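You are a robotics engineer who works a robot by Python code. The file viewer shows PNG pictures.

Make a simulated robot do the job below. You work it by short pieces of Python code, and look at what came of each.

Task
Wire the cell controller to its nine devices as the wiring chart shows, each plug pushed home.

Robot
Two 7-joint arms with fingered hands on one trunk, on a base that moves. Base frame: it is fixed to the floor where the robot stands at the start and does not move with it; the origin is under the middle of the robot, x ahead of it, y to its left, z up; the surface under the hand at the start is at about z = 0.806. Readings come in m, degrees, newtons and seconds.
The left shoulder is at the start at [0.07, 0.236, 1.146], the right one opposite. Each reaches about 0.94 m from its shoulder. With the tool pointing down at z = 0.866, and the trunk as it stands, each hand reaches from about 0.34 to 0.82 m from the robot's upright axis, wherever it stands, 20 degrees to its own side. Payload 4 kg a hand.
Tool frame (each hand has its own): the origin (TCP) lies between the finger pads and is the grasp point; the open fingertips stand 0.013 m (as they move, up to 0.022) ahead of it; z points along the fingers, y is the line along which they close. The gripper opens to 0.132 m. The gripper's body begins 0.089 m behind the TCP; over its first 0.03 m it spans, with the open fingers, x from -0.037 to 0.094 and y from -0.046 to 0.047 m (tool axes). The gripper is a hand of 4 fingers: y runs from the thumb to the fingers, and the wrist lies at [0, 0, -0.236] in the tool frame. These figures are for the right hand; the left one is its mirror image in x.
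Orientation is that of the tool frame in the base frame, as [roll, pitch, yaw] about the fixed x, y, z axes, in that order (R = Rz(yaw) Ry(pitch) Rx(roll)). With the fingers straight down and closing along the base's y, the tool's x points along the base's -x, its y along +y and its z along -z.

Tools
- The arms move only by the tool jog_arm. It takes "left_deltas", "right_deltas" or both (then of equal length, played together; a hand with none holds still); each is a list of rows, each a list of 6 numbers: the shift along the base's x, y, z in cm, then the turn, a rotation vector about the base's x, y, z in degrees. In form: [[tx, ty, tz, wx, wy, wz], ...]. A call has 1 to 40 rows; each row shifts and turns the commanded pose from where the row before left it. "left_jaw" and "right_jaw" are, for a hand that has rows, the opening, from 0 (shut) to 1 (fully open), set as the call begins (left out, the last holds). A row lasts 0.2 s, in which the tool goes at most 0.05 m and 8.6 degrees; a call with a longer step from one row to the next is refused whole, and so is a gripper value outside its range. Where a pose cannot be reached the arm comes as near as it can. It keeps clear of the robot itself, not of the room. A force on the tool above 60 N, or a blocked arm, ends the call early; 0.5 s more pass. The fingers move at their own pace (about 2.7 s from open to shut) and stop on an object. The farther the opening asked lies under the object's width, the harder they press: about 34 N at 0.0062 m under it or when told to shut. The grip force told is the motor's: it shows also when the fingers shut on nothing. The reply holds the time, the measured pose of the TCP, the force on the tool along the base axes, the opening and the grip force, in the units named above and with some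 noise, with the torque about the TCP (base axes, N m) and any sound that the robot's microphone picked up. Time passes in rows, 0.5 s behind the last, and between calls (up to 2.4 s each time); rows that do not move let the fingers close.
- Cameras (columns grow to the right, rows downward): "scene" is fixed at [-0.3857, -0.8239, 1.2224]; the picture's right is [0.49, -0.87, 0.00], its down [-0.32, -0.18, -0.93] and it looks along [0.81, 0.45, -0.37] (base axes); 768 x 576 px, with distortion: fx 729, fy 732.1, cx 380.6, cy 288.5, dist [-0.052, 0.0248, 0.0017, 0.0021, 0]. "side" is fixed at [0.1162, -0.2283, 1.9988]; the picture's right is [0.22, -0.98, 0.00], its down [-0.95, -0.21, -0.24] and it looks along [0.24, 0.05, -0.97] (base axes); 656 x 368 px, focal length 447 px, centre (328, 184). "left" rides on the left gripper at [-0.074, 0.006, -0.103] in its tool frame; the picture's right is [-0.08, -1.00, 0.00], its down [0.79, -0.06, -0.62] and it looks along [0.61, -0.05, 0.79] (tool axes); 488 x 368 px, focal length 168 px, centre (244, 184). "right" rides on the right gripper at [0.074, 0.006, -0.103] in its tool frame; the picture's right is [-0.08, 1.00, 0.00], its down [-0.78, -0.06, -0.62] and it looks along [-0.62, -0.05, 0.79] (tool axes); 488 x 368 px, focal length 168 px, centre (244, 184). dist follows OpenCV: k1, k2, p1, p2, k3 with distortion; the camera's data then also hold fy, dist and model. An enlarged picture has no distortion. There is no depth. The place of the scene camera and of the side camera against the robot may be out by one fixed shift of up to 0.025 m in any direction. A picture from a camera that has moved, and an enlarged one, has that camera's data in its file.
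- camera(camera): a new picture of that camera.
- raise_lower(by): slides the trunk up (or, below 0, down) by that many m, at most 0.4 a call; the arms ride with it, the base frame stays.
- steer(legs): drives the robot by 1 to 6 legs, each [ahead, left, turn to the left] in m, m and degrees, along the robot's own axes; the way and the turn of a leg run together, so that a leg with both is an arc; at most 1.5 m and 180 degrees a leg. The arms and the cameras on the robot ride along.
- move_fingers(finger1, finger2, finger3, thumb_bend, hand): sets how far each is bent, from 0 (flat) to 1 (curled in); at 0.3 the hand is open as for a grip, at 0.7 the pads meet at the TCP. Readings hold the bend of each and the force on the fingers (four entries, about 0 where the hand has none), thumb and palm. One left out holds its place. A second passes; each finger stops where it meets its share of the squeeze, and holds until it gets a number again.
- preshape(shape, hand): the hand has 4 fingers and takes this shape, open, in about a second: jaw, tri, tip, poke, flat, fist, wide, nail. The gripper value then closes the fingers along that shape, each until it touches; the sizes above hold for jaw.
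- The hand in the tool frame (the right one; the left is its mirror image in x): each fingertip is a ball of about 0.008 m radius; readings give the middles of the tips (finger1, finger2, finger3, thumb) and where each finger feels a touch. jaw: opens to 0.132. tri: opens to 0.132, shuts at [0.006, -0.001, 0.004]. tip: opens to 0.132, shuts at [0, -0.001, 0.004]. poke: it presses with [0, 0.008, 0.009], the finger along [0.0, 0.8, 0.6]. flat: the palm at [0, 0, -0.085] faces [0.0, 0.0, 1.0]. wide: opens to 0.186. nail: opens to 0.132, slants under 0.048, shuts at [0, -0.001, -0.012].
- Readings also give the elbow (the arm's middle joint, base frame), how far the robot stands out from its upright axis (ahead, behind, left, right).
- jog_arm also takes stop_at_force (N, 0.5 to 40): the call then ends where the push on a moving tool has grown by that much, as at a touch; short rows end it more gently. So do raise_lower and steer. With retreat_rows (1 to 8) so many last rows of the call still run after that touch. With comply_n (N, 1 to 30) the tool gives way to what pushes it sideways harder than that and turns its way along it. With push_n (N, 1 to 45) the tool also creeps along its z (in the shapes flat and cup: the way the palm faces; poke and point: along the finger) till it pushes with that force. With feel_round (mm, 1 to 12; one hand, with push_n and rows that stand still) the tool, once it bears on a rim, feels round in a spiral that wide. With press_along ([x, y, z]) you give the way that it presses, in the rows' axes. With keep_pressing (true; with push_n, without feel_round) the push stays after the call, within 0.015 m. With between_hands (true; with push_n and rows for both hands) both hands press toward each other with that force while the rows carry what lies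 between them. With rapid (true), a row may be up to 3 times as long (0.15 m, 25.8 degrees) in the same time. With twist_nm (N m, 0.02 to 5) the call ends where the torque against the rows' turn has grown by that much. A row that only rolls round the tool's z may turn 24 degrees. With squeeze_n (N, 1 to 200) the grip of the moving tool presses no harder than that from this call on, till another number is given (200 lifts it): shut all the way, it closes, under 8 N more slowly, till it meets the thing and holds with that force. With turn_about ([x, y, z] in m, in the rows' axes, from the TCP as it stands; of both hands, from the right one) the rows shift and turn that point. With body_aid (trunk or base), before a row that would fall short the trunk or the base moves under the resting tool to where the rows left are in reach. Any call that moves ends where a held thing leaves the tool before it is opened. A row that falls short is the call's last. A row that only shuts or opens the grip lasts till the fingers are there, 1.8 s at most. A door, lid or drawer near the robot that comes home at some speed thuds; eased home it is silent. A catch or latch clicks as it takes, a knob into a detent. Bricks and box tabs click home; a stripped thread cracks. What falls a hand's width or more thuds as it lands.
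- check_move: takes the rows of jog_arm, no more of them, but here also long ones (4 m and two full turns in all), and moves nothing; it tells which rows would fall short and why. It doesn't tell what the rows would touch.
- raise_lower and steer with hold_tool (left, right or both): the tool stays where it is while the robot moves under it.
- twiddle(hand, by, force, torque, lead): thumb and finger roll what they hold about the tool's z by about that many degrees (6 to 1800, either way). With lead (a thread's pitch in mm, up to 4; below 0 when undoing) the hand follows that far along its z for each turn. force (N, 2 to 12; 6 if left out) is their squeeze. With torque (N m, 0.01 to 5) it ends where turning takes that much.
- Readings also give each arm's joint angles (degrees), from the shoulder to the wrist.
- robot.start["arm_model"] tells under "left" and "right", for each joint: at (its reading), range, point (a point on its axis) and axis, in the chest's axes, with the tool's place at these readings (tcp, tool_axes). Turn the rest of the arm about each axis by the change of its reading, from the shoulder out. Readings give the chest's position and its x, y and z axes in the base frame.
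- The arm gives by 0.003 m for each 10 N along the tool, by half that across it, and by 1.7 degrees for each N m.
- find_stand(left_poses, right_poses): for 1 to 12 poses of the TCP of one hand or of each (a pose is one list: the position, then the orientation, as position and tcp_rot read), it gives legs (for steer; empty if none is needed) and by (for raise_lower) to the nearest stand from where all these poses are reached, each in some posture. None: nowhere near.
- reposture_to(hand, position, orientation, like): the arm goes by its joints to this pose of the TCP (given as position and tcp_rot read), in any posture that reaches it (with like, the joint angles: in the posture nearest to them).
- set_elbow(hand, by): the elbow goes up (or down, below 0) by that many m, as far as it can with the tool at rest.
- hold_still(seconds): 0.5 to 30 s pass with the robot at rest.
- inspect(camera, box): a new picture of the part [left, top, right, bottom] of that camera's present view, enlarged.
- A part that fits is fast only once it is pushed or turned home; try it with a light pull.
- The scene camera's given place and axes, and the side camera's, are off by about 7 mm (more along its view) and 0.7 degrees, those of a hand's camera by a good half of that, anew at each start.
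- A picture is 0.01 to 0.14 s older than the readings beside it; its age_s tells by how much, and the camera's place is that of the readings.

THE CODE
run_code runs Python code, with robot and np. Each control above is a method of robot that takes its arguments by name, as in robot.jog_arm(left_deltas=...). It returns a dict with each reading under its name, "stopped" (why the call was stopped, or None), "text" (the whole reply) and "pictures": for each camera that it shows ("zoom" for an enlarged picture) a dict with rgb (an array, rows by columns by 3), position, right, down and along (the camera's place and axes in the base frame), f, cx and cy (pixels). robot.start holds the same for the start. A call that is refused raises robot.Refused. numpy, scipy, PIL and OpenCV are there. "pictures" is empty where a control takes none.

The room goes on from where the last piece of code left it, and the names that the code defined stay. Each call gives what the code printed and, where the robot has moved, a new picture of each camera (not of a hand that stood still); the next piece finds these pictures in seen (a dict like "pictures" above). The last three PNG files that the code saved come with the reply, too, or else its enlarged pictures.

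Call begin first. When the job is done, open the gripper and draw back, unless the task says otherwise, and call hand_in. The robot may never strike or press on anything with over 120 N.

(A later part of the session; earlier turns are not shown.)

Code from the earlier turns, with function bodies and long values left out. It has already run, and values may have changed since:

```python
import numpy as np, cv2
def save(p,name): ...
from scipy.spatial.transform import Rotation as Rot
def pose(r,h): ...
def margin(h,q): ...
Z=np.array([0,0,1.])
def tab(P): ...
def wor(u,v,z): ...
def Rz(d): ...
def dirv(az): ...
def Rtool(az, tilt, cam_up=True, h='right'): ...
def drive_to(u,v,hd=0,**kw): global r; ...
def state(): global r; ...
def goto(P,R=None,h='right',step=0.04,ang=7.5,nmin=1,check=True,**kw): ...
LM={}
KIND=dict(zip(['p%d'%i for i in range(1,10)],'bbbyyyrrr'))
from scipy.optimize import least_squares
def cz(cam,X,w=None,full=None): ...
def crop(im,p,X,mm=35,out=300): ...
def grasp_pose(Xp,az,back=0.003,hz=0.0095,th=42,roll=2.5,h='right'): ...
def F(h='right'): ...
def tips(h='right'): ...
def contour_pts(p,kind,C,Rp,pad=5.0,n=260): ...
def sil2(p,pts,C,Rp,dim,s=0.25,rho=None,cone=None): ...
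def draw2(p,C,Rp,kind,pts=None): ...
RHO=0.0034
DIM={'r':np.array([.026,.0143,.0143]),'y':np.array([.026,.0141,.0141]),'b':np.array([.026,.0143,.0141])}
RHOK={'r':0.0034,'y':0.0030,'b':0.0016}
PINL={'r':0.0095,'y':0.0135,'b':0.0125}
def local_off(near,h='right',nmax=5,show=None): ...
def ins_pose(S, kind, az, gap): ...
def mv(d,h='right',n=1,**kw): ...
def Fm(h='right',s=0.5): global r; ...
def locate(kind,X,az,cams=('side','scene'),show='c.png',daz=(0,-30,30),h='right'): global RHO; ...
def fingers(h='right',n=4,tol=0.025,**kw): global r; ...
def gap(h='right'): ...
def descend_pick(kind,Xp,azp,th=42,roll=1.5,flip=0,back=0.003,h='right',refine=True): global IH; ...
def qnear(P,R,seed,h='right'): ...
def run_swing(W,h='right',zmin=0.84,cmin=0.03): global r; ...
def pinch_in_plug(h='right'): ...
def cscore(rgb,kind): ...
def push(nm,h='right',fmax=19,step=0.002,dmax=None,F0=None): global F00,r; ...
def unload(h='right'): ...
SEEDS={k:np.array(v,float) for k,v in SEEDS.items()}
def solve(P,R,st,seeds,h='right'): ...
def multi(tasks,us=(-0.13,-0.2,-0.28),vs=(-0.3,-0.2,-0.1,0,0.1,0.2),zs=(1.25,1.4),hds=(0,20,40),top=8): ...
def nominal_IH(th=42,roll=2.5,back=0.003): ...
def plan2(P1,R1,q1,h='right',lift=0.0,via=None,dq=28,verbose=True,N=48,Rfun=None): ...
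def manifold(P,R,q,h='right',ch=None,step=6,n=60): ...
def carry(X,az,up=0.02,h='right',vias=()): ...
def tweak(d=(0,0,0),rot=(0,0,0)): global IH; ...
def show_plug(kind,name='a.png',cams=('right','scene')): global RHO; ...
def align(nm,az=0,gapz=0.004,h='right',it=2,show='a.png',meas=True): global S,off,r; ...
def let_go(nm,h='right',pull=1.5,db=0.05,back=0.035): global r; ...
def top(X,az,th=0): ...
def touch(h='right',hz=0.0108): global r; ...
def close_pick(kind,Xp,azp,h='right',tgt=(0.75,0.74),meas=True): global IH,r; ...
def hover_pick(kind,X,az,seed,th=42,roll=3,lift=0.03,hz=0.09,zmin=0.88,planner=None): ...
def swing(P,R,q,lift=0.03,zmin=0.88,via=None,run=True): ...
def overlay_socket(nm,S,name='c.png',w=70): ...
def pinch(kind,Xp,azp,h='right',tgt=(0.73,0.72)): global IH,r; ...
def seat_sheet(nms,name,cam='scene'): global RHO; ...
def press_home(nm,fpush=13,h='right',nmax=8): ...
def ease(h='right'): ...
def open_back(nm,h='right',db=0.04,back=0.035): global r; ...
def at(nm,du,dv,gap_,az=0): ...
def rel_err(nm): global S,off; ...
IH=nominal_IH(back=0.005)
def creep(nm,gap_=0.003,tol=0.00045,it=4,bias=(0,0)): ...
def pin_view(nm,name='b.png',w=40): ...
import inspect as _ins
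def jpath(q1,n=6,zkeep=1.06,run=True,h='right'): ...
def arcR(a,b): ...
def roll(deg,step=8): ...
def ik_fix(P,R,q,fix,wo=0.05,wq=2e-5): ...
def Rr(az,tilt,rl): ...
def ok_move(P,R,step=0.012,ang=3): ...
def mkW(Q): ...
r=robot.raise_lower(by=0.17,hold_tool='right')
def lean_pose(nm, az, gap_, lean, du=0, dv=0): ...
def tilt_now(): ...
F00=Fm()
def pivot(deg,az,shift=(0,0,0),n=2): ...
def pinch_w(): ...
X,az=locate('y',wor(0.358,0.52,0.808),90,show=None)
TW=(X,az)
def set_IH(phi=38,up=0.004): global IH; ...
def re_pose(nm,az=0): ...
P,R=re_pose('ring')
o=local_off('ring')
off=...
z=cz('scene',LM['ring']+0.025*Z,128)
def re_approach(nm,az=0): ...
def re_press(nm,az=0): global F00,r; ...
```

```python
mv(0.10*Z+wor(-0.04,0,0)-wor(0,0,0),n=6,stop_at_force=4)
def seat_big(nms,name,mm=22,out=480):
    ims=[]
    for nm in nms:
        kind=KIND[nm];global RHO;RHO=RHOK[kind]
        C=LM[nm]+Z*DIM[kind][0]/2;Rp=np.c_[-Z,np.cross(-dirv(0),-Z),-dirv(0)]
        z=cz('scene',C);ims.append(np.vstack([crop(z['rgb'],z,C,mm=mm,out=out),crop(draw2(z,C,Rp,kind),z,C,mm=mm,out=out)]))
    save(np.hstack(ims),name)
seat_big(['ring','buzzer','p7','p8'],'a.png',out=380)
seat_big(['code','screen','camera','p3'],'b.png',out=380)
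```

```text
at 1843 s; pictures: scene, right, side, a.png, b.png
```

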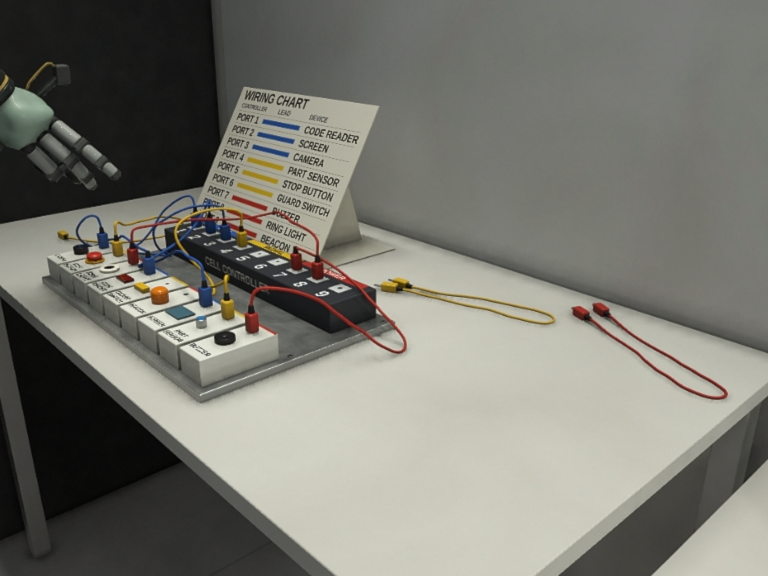

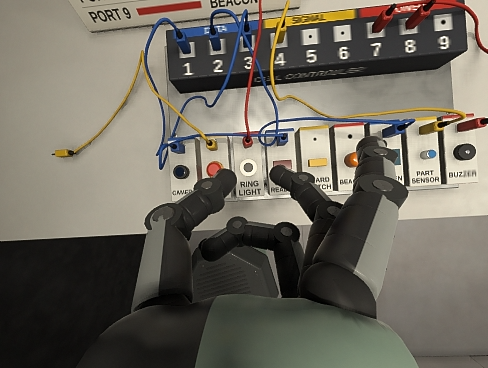

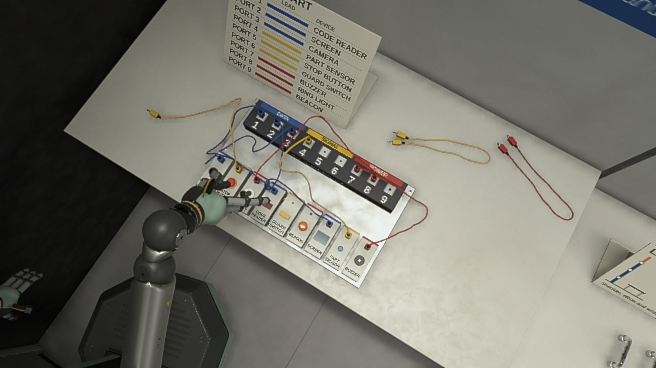

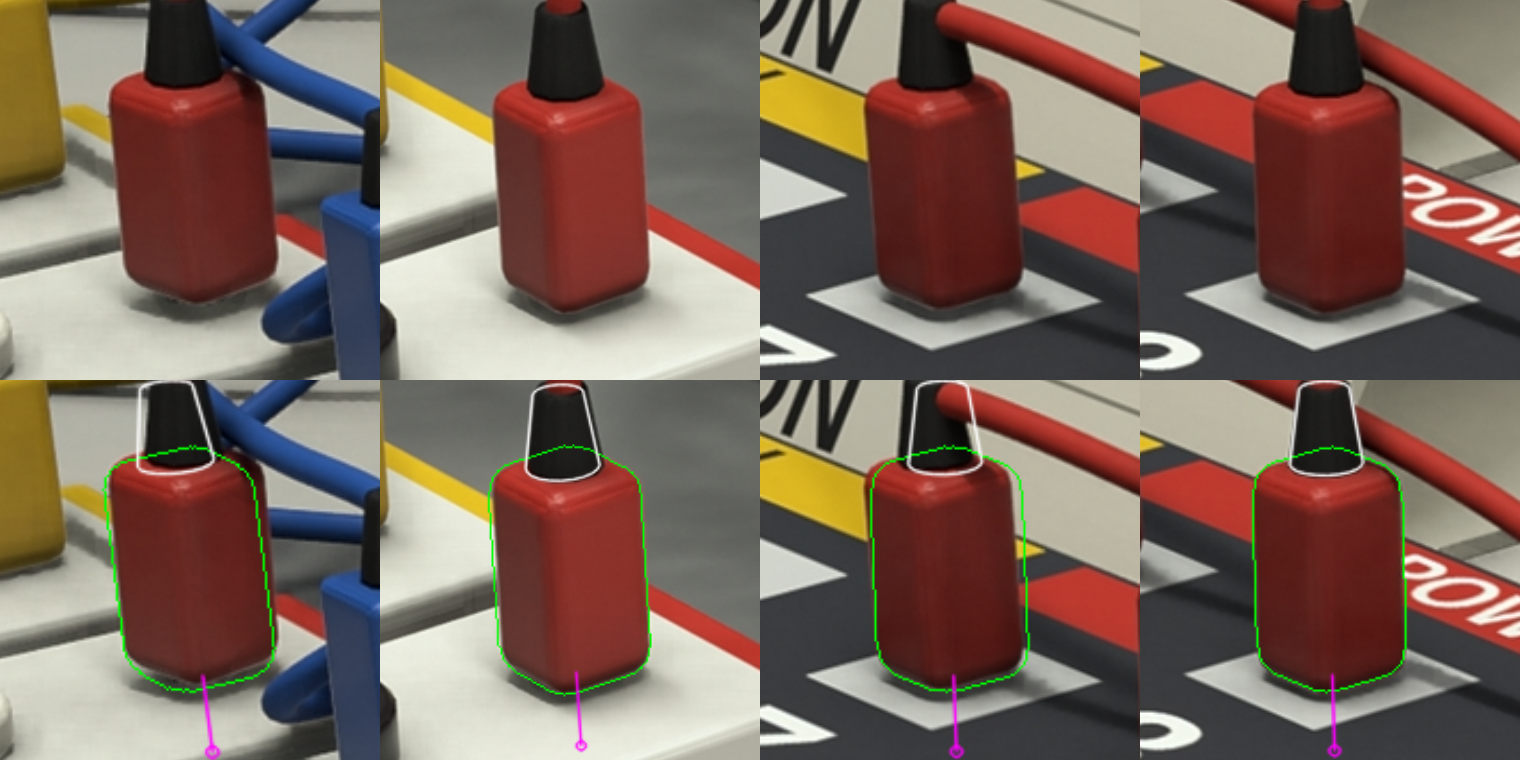

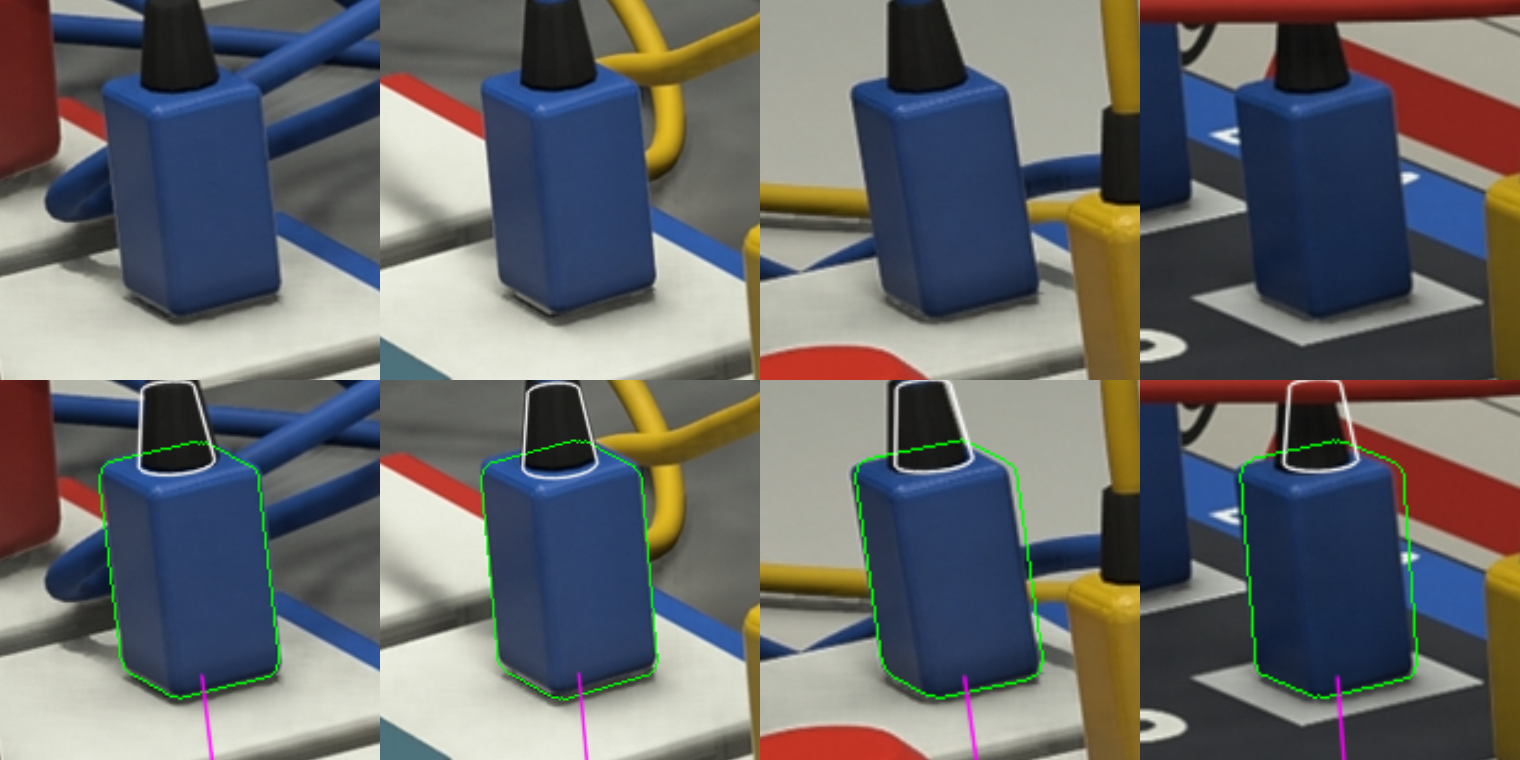

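```python
def re_press(nm,az=0,tg=(0.69,0.695),fp=11.5):
    global F00,r
    F00=Fm()
    r=robot.move_fingers(hand='right',finger2=tg[0],thumb_bend=tg[1]);print(r['right_finger forces'],r['right_bend'],(Fm()-F00).round(1))
    for i in range(12):
        f_=Fm()-F00;print('  press',f_.round(1),'z %.1f'%((pinch_w()[2]-LM[nm][2])*1000),r['right_finger forces'],r['right_bend'])
        if f_[2]>fp or pinch_w()[2]-LM[nm][2]<0.0115: break
        lat=np.where(np.abs(f_[:2])>1.2,np.clip(f_[:2]/5000,-0.0005,0.0005),0)
        mv(wor(lat[0],lat[1],-0.0014)-wor(0,0,0),stop_at_force=9)
    if f_[2]>8: mv(0.0015*Z);print('eased',(Fm()-F00).round(1))
fingers(finger2=0.635,thumb_bend=0.645)
set_IH(38,up=0.005)
P,R=re_pose('ring');goto(P-0.05*R[:,2]+0.015*Z,R,step=0.015,stop_at_force=4)
if re_approach('ring'):
    re_press('ring');open_back('ring',db=0.05);mv(0.03*Z+wor(-0.02,0,0)-wor(0,0,0),n=3)
    seat_big(['ring','code'],'c.png',out=380)
```

```text
None [-0.6  0.4  0.2] [0.0, 0.0, 0.0, 0.0, 0.0, 0.0]
[0.1, 11.4, 0.0, 0.0, 11.3, 0.0] [0.15, 0.65, 1.0, 0.7] [ 0.1 -0.7  2.6]
  press [ 0.2 -0.4  2.5] z 15.7 [0.0, 11.3, 0.0, 0.0, 11.2, 0.1] [0.15, 0.65, 1.0, 0.69]
  press [ 0.4 -0.1  3.6] z 16.1 [0.0, 11.2, 0.1, 0.0, 11.7, 0.0] [0.15, 0.65, 1.0, 0.69]
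  press [ 0.6 -0.5  5.2] z 15.8 [0.1, 11.6, 0.0, 0.1, 11.3, 0.1] [0.15, 0.64, 1.0, 0.69]
  press [0.4 0.1 6.3] z 15.7 [0.0, 11.6, 0.1, 0.0, 12.1, 0.0] [0.15, 0.64, 1.0, 0.69]
  press [ 1.1 -0.8  7.7] z 15.4 [0.0, 11.8, 0.1, 0.0, 12.0, 0.0] [0.15, 0.64, 1.0, 0.69]
  press [ 1.1 -1.1  9.4] z 15.5 [0.0, 12.1, 0.0, 0.1, 12.2, 0.1] [0.15, 0.64, 1.0, 0.69]
  press [ 0.9  0.3 10.4] z 15.1 [0.0, 12.1, 0.0, 0.0, 13.1, 0.0] [0.15, 0.64, 1.0, 0.69]
  press [ 0.2  0.7 11.9] z 13.4 [0.0, 12.3, 0.0, 0.0, 14.1, 0.0] [0.15, 0.64, 1.0, 0.69]
eased [0.9 1.3 8.6]
gap 0.0277 [0.0, 1.1, 0.1, 0.0, 2.1, 0.0] [0.15, 0.59, 1.0, 0.64]
!! stopped in row 2 (right hand): the held thing left the tool; the commanded pose is now the measured one []
[1.3 1.2 0.3] stopped in row 2 (right hand): the held thing left the tool; the commanded pose is now the measured one
Traceback (most recent call last):
  File "code284", line 15, in <module>
    re_press('ring');open_back('ring',db=0.05);mv(0.03*Z+wor(-0.02,0,0)-wor(0,0,0),n=3)
                     ~~~~~~~~~^^^^^^^^^^^^^^^^
  File "code191", line 19, in open_back
    if r['stopped']: raise RuntimeError('snag')
                     ^^^^^^^^^^^^^^^^^^^^^^^^^^
RuntimeError: snag
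at 1864 s; pictures: scene, right, side, a.png, b.png
```

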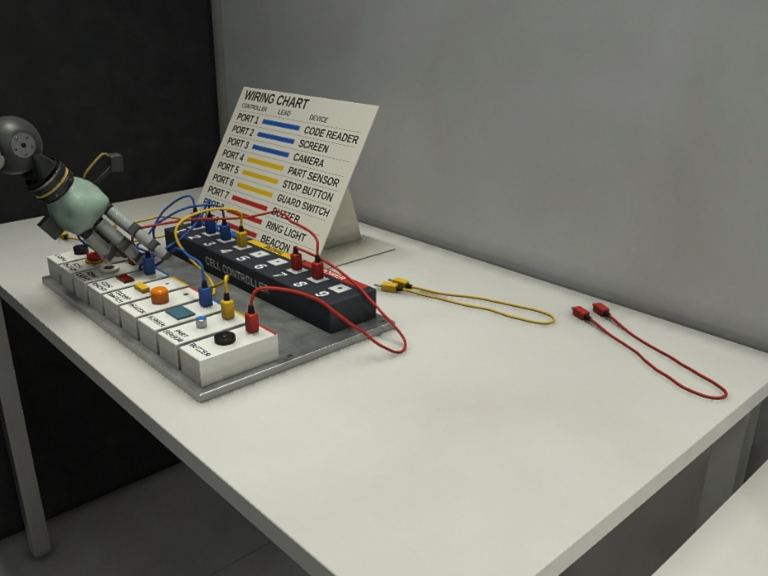

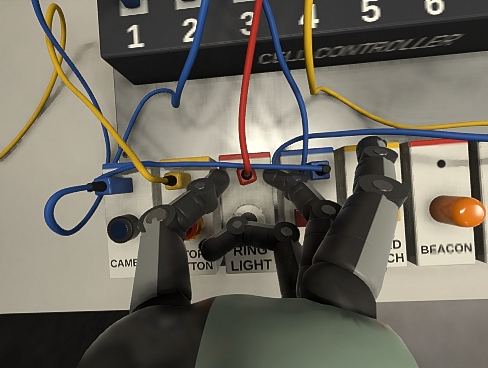

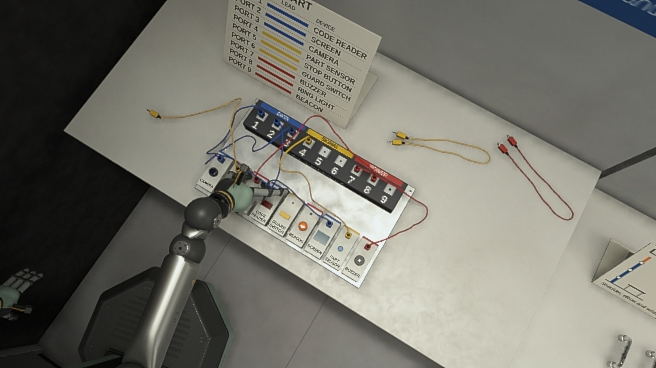

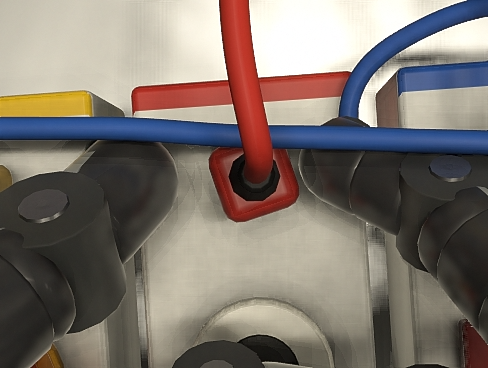

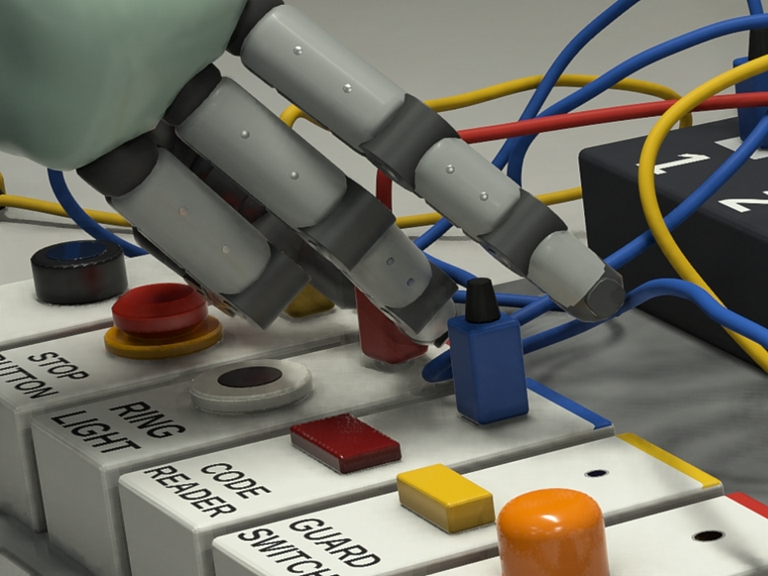

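```python
P,R=pose(r,'right');print(r['right_finger forces'],tips('right').round(3))
mv(-0.025*R[:,2],n=4,stop_at_force=4);print(r['stopped'],F())
mv(0.04*Z+wor(-0.02,0,0)-wor(0,0,0),n=3)
seat_big(['stop','ring','code'],'c.png',out=380)
```

```text
[0.0, 0.0, 0.1, 0.0, 0.0, 0.0] [[0.351 0.059 0.881]
 [0.337 0.124 0.86 ]
 [0.289 0.172 0.886]
 [0.336 0.168 0.862]]
None [-0.1  1.   0.1]
at 1867 s; pictures: scene, right, side, c.png
```

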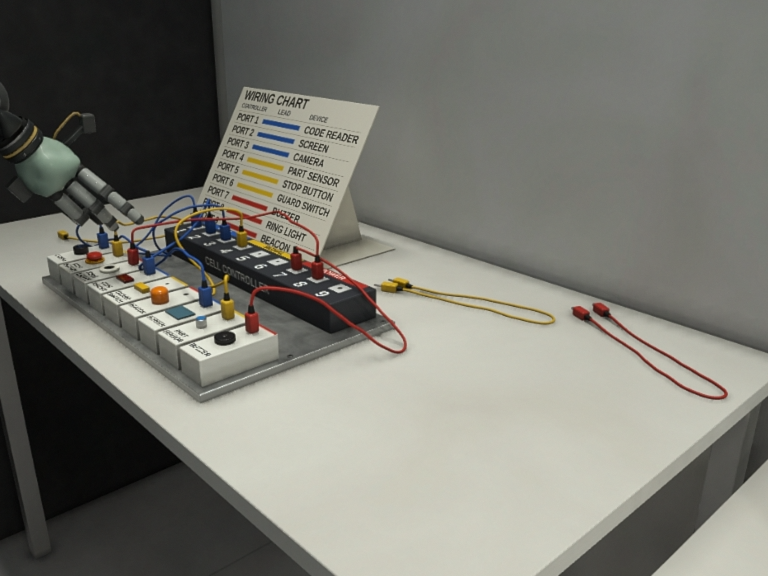

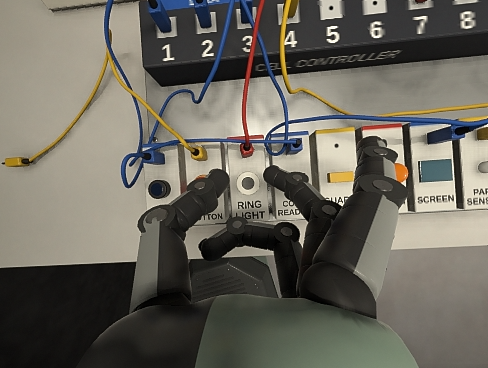

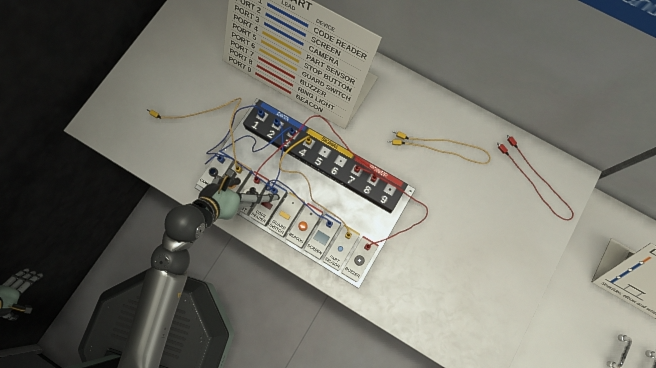

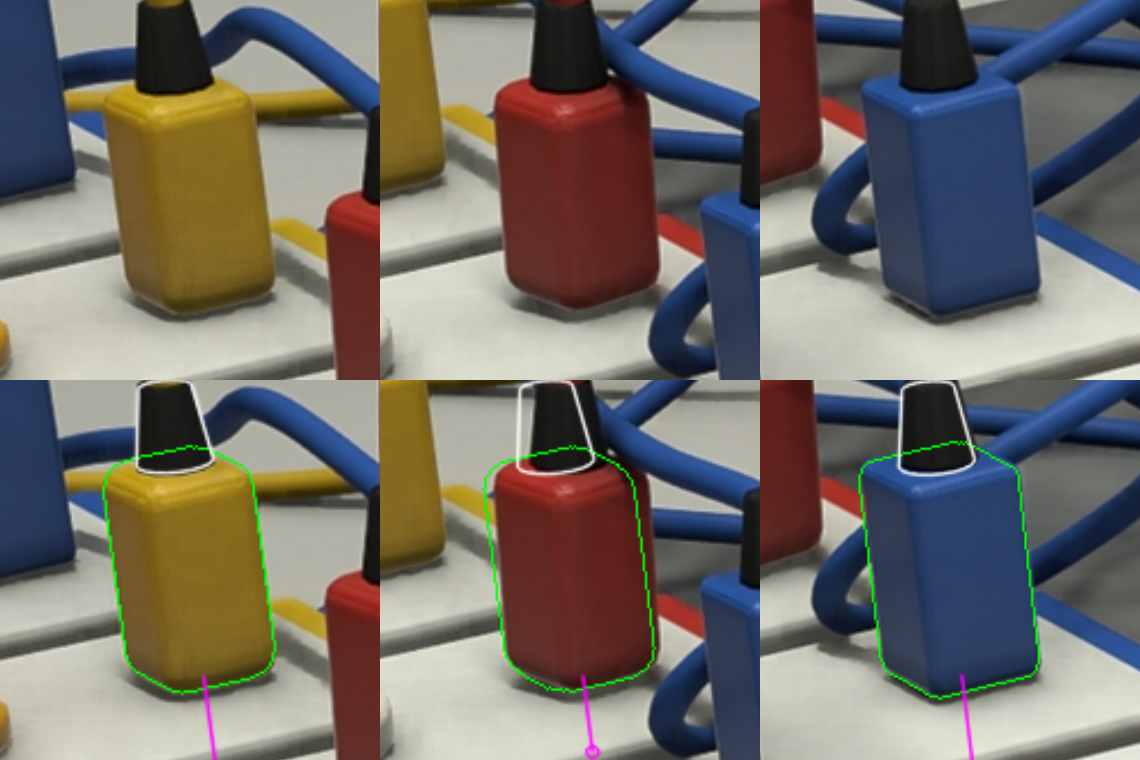

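```python
def seat_fit(nm,cams=('scene','side'),show=False):
    global RHO
    kind=KIND[nm];RHO=RHOK[kind];R0=np.c_[-Z,np.cross(-dirv(0),-Z),-dirv(0)];O=LM[nm]-0.004*Z
    def un(y):
        M=Rot.from_rotvec((y[1]*dirv(90)-y[2]*dirv(0))*50).as_matrix()
        return O+M@((0.004+DIM[kind][0]/2+y[0])*Z),M@Rz(np.degrees(y[3]*50))@R0
    C0,_=un(np.zeros(4));B=[]
    for c in cams:
        p=cz(c,C0,None if c!='right' else 80);pts=contour_pts(p,kind,C0,R0,pad=3)
        if pts is not None: B.append((p,pts))
    if not B: print(nm,'not seen');return None
    def f(y,s):
        C,Rp=un(y);return np.r_[np.concatenate([sil2(p,pts,C,Rp,DIM[kind],s) for p,pts in B]),np.degrees(y[1:3]*50)/5*0.3]
    best=None
    for a in (0,-25,25):
        y=np.r_[0,0,0,np.radians(a)/50]
        for s_ in (1,0.25): s=least_squares(f,y,args=(s_,),x_scale=0.001,max_nfev=25);y=s.x
        if best is None or s.cost<best.cost: best=s
    y=best.x;print('%-7s n%d dz %.2f leanU %.1f leanV %.1f yaw %.0f rms %.2f'%(nm,len(B),y[0]*1000,*np.degrees(y[1:4]*50),np.sqrt((best.fun**2).mean())))
    C,Rp=un(y);return y,[crop(draw2(p,C,Rp,kind,pts),p,C,mm=24,out=250) for p,pts in B]
mv(0.06*Z+wor(-0.10,0.05,0)-wor(0,0,0),n=4)
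res={nm:seat_fit(nm) for nm in ['camera','stop','ring','code','screen','part','buzzer','p1','p2','p3','p4','p7','p8']}
ims=[np.vstack(v[1]) for v in res.values() if v and len(v[1])==2]
save(np.hstack(ims[:7]),'a.png');save(np.hstack(ims[7:]),'b.png')
```

```text
camera  n2 dz -0.44 leanU -0.4 leanV 2.1 yaw 4 rms 0.18
stop    n2 dz -0.34 leanU 0.9 leanV 1.4 yaw -85 rms 0.15
ring    n2 dz 0.79 leanU 1.8 leanV -3.3 yaw -77 rms 0.15
code    n2 dz -0.19 leanU 2.1 leanV 0.8 yaw 3 rms 0.18
screen  n2 dz 0.31 leanU 1.4 leanV 2.0 yaw 2 rms 0.16
part    n2 dz -0.23 leanU 0.7 leanV 0.7 yaw 0 rms 0.14
buzzer  n2 dz 0.58 leanU 0.0 leanV -1.8 yaw -1 rms 0.14
p1      n2 dz -1.38 leanU 4.1 leanV 3.5 yaw 0 rms 0.22
p2      n2 dz -0.77 leanU 1.6 leanV 2.6 yaw 1 rms 0.20
p3      n2 dz -0.75 leanU -1.0 leanV 3.7 yaw 4 rms 0.20
p4      n2 dz 0.03 leanU 0.8 leanV -0.4 yaw -1 rms 0.16
p7      n2 dz 0.61 leanU -0.9 leanV 1.9 yaw -7 rms 0.16
p8      n2 dz 0.19 leanU -0.1 leanV -0.2 yaw -3 rms 0.17
at 1868 s; pictures: scene, right, side, a.png, b.png
```

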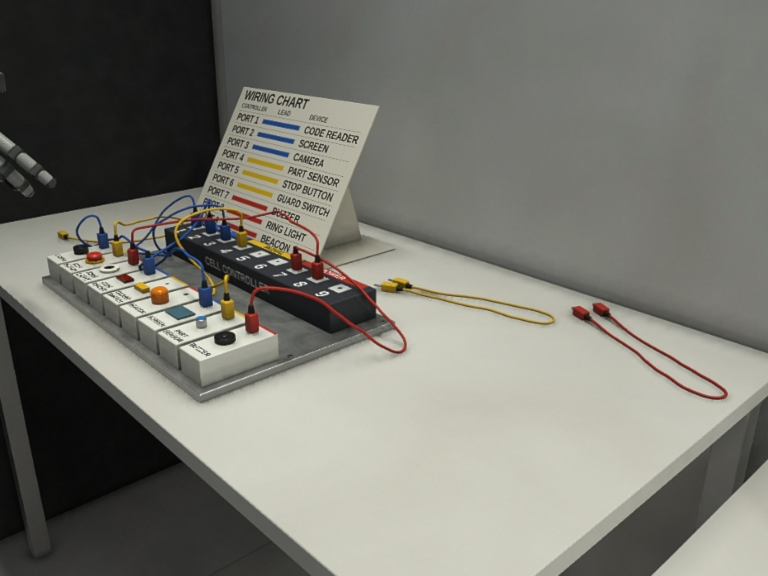

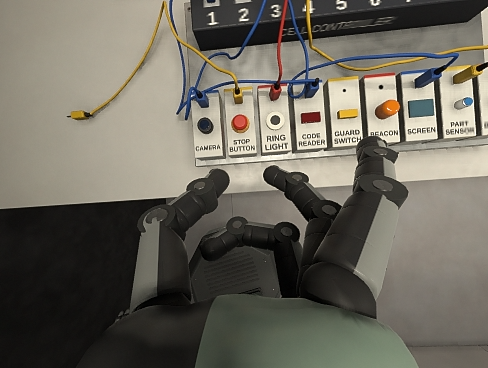

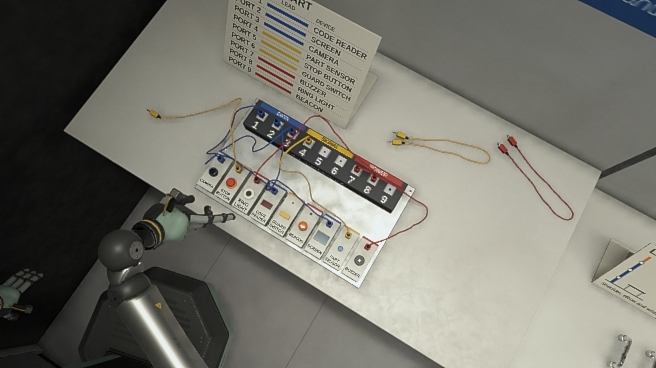

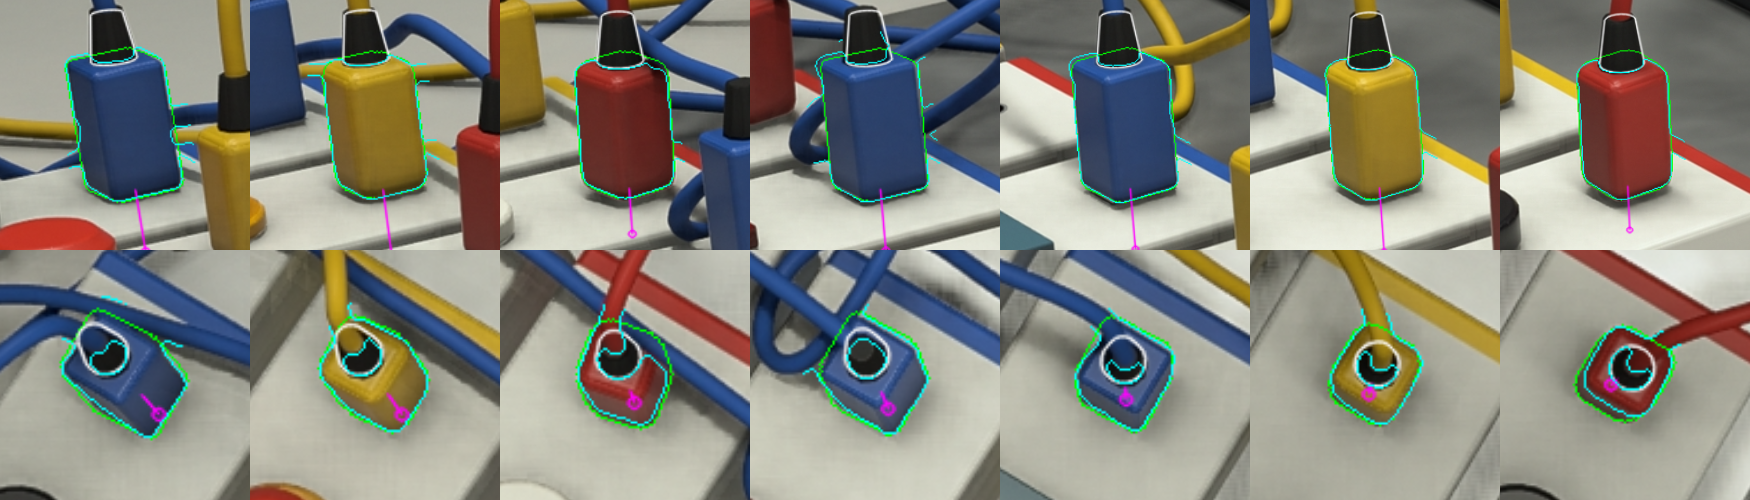

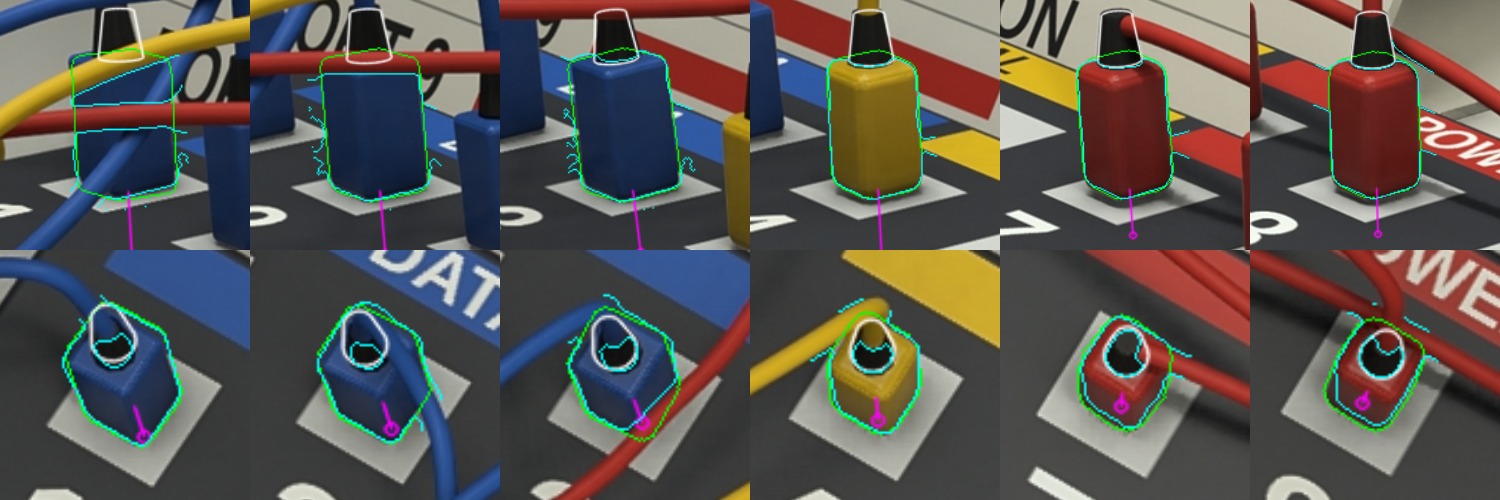

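```python
save(cz('right',LM['code']+0.03*Z,82),'a.png');save(cz('side',LM['code']+0.03*Z,60),'b.png');save(cz('scene',LM['code']+0.03*Z,70),'c.png')
```

```text
at 1868 s; pictures: a.png, b.png, c.png
```

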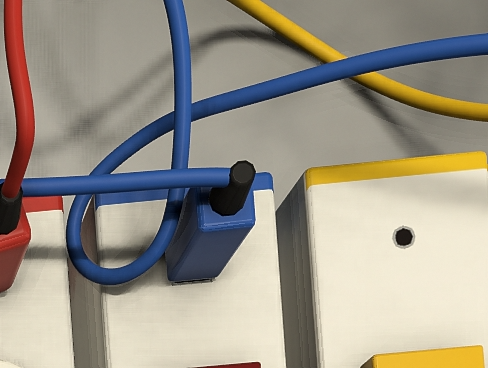

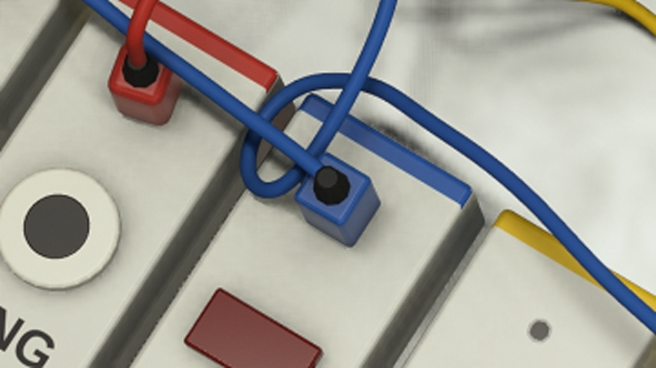

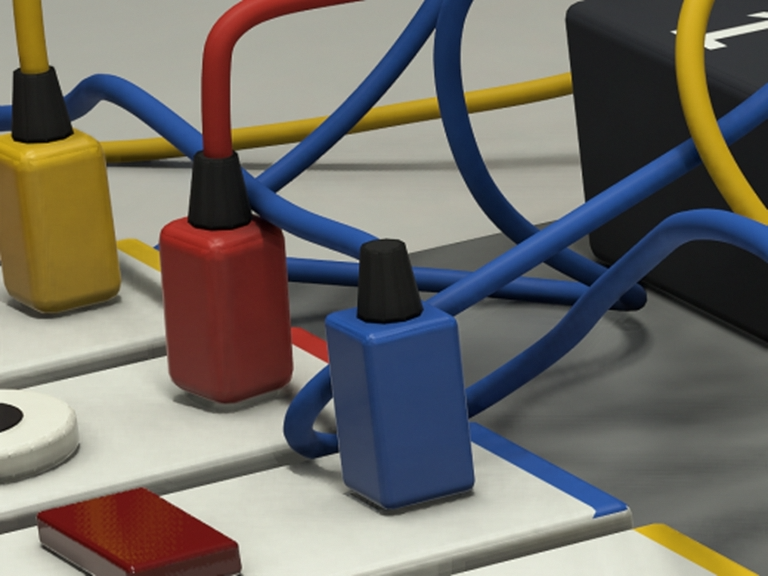

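```python
X,az=TW
Pg,Rg=grasp_pose(X,az,0.004,0.0105,42,3)
sds=[SEEDS['p80'],np.array([8,70,-63,43,-3,52,-36.]),SEEDS['p90c']]
o=multi([(Pg,Rg,sds),(Pg+0.09*Z,Rg,sds)],us=(-0.2,-0.31),vs=(0.25,0.32),zs=(1.3,1.40),hds=(35,50,65),top=10)
```

```text
60 (-0.31, 0.25, 1.4, 65) [18, 65, -57, 68, -14, 18, -32] [15, 78, -51, 84, -17, 13, -25]
55 (-0.31, 0.32, 1.4, 65) [8, 72, -57, 72, -5, 21, -29] [3, 86, -52, 89, -4, 18, -21]
51 (-0.31, 0.32, 1.4, 50) [33, 55, -64, 62, -27, 18, -44] [33, 65, -59, 79, -33, 13, -37]
49 (-0.2, 0.25, 1.4, 50) [26, 52, -60, 80, -24, -1, -40] [26, 59, -51, 95, -33, -7, -32]
47 (-0.31, 0.25, 1.3, 65) [15, 79, -51, 86, -18, 13, -24] [24, 90, -56, 97, -20, 13, -16]
47 (-0.31, 0.25, 1.4, 50) [39, 46, -65, 54, -31, 16, -45] [41, 56, -61, 72, -37, 9, -38]
46 (-0.2, 0.32, 1.4, 35) [35, 42, -65, 74, -32, 1, -48] [39, 50, -64, 90, -38, -3, -38]
45 (-0.31, 0.32, 1.3, 50) [34, 67, -58, 81, -33, 12, -36] [40, 75, -58, 92, -39, 11, -28]
44 (-0.2, 0.25, 1.4, 35) [40, 33, -67, 66, -34, -1, -48] [44, 40, -66, 82, -40, -6, -37]
44 (-0.2, 0.32, 1.4, 50) [18, 60, -57, 86, -20, 2, -40] [0, 59, -22, 100, -40, -6, -41]
at 1868 s; pictures: none, as the robot has not moved
```

```python
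mv(0.05*Z,n=2)
drive_to(-0.25,0.29,50);print(tab(r['right_position']),r['right_joint angles'])
fingers(finger1=0,finger3=1.0,finger2=0.62,thumb_bend=0.63)
Pg,Rg=grasp_pose(X,az,0.003,0.0105,42,3);Ph=Pg+0.16*Z
q=qnear(Ph,Rg,[28,60,-57,85,-33,5,-35]);print(q.round())
W=swing(Ph,Rg,q,lift=0.03,zmin=0.94,run=False);print([(w[2].round().astype(int).tolist(),tab(w[0]).round(2).tolist()) for w in W])
```

```text
base [-0.2513  0.2905  0.    ] 50.4 None
[0.2332 0.5005 1.0365] [6.9, 46.9, -46.2, 136.6, 37.7, -90.4, 124.7]
[ 30.  71. -51.  99. -36.   2. -27.]
roll -222 rest 140 zmin 0.968 chart 0.180 margin 5
plan2 15 step 27 end 140 zmin 0.968 chart 0.180 False
plan_swing 6 step 37 end 0 zmin 0.960 chart 0.198 True
[([9, 59, -55, 136, 36, -72, 99], [0.25, 0.5, 1.04]), ([2, 64, -51, 134, 35, -55, 62], [0.27, 0.5, 1.04]), ([3, 74, -50, 129, 19, -40, 45], [0.3, 0.51, 1.04]), ([10, 79, -49, 122, 2, -25, 25], [0.32, 0.51, 1.02]), ([20, 77, -50, 113, -17, -11, 0], [0.34, 0.51, 1.0]), ([30, 71, -51, 99, -36, 2, -27], [0.36, 0.51, 0.97])]
at 1873 s; pictures: scene, right, left, side
```

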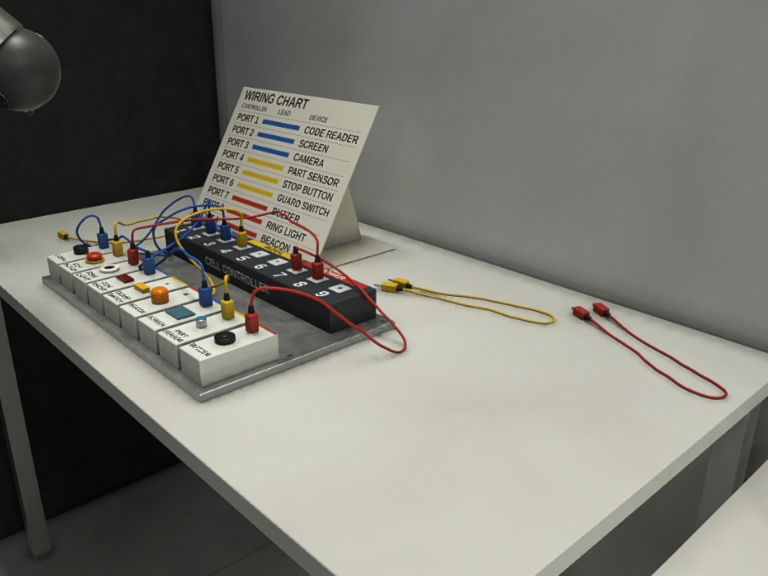

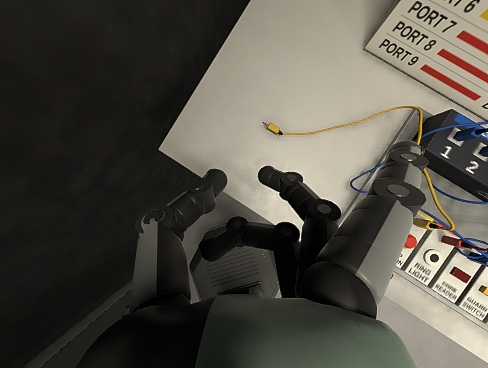

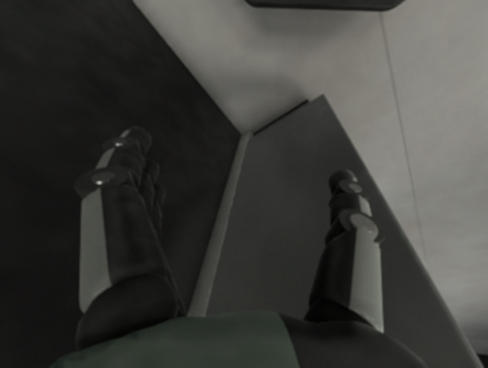

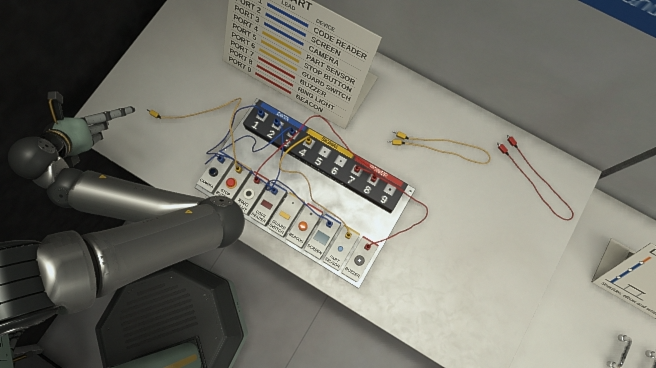

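```python
run_swing(W,zmin=0.94)
goto(Pg+0.08*Z,Rg,step=0.025);state()
X,az=locate('y',X,az,cams=('right','scene'),daz=(0,),show='b.png')
Xp,azp=descend_pick('y',X,az,th=42,roll=3,back=0.004)
```

```text
swung [30.6, 71.9, -52.3, 100.0, -35.0, 1.6, -26.3] [0.1, 0.1, 0.1, 0.0, 0.1, 0.0]
plug y 2 [0.3577 0.5178 0.8089] 90.4 rms 0.192
plug y 1 [0.3575 0.5207 0.8079] 90.6 rms 0.182
hand cam shift [-0.2  3.  -1.1]
down [-0.6  0.6 -0.2] [0.1, 0.1, 0.1, 0.0, 0.1, 0.0] [0.8188 0.8161 0.8667 0.8153]
at 1886 s; pictures: scene, right, side, b.png, a.png
```

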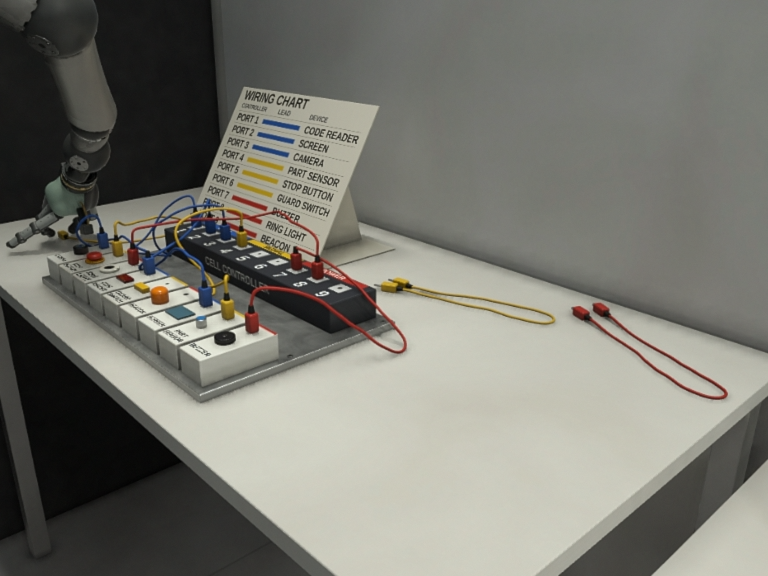

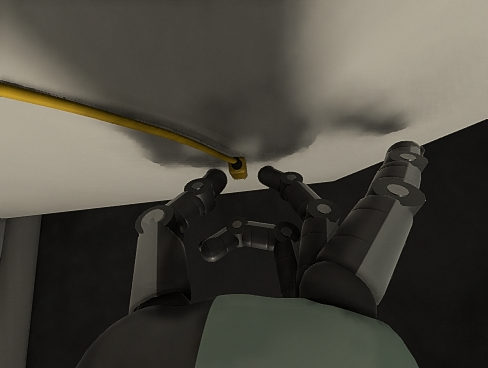

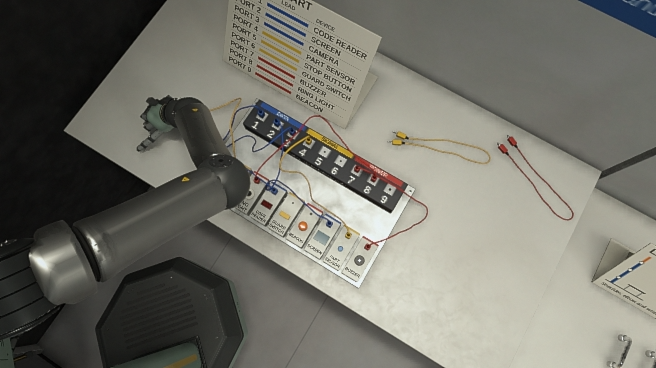

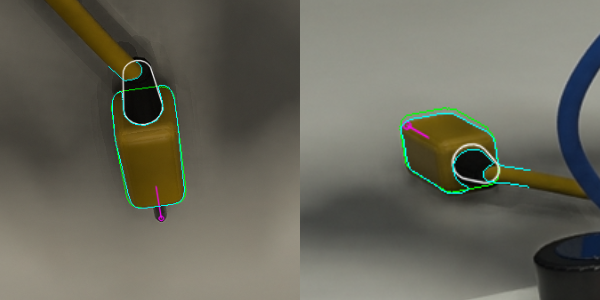

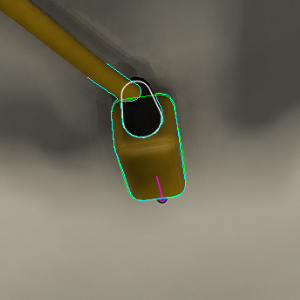

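```python
close_pick('y',Xp,azp);show_plug('y','b.png')
```

```text
touch [0.9 0.7 3.2] [0.1, 0.0, 0.0, 0.1, 3.7, 0.0] [0.0122 0.0098 0.0608 0.0109]
closed [0.0, 0.68, 1.0, 0.69] [0.1, 13.1, 0.0, 0.0, 17.6, 0.1] gap 9.8
[0.0, 13.3, 0.0, 0.1, 13.3, 0.1]
fit 1 d [-1.3  0.4 -0.3] rot [ 4.2  0.6 -1.4] off [] rms 0.156
in hand [1.  1.4 9.3] phi 47.3 axis [ 0.014  1.    -0.011]
pinch [-2.8 -1.2  4.5]
at 1891 s; pictures: scene, right, side, a.png, b.png
```

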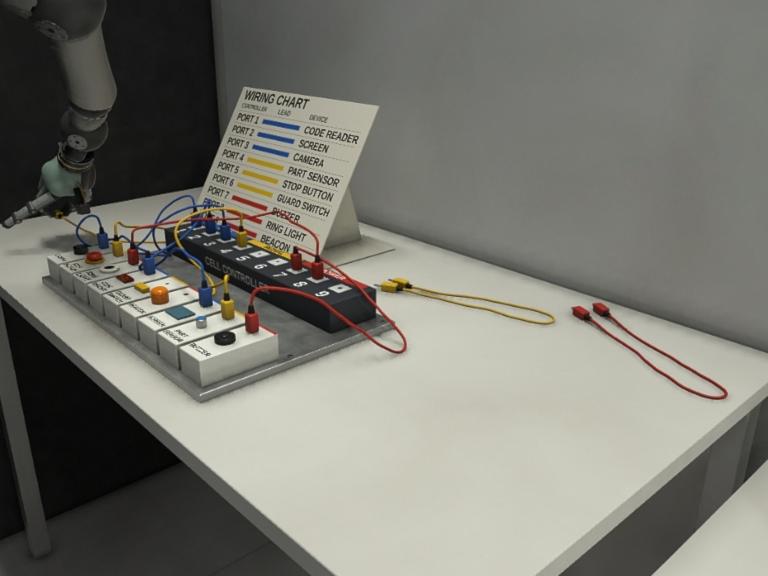

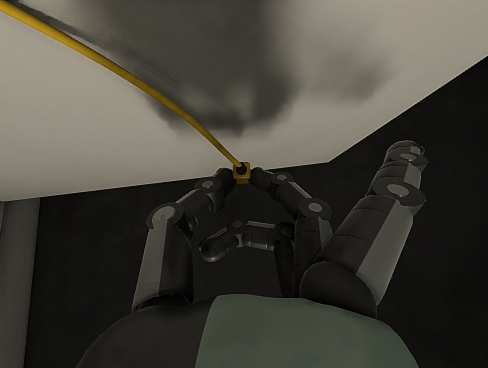

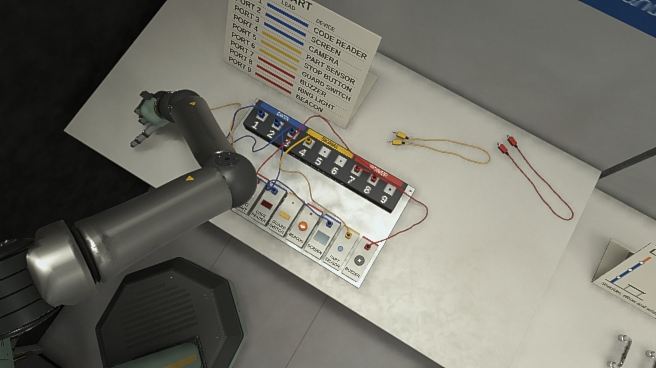

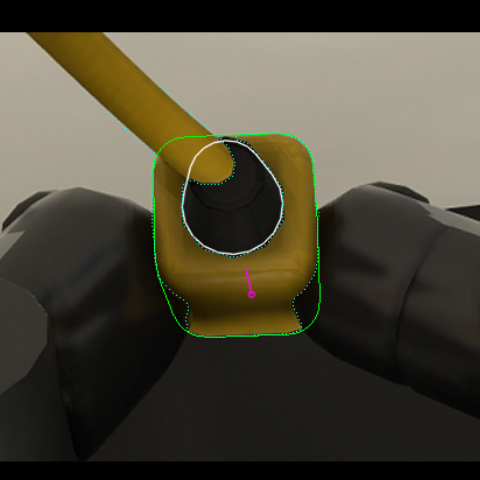

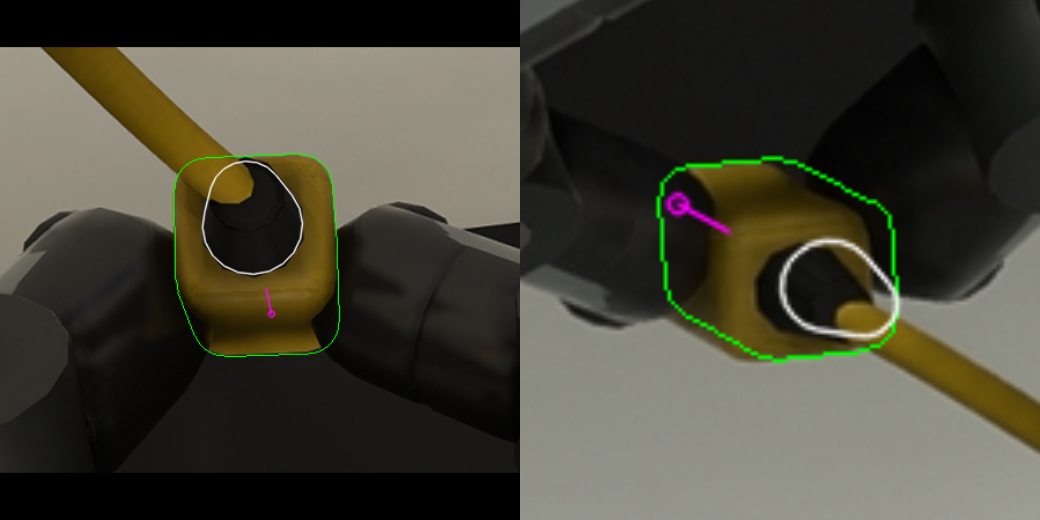

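```python
P,R=pose(r,'right')
goto(wor(0.37,0.50,0.95),R,step=0.015);fingers(finger1=0.45)
goto(wor(0.39,0.40,1.10),R,step=0.015);print(r['right_joint angles'],r['right_finger forces'])
P1=wor(0.42,0.36,1.12)
for Rt,sd_ in [(Rtool(50,55),[-15,35,10,120,-30,-40,130]),(Rtool(70,50),[-25,51,10,115,-45,-15,130])]:
    try:
        q1=qnear(P1,Rt,sd_);print(q1.round(),margin('right',q1))
        W=swing(P1,Rt,q1,lift=0.0,zmin=0.98,run=False);print([w[2].round().astype(int).tolist() for w in W]);break
    except Exception as e: print(e)
```

```text
[26.4, 100.2, -47.8, 111.4, -28.3, 19.2, -16.4] [0.1, 13.2, 0.1, 0.0, 13.1, 0.1]
[-22.  35.  45. 128. -65. -31. 161.] 11.481241148387994
roll 205 rest 111 zmin 1.043 chart 0.219 margin 5
plan2 7 step 28 end 111 zmin 1.043 chart 0.219 True
plan_swing 7 step 82 end 0 zmin 1.035 chart 0.212 False
[[21, 103, -46, 114, -21, 15, 11], [17, 107, -47, 117, -14, 10, 39], [14, 110, -48, 120, -7, 5, 65], [12, 112, -50, 122, -2, 0, 91], [10, 113, -51, 124, 3, -6, 116], [8, 115, -53, 126, 8, -11, 141], [22, 111, -66, 130, 11, -22, 167]]
at 1899 s; pictures: scene, right, side
```

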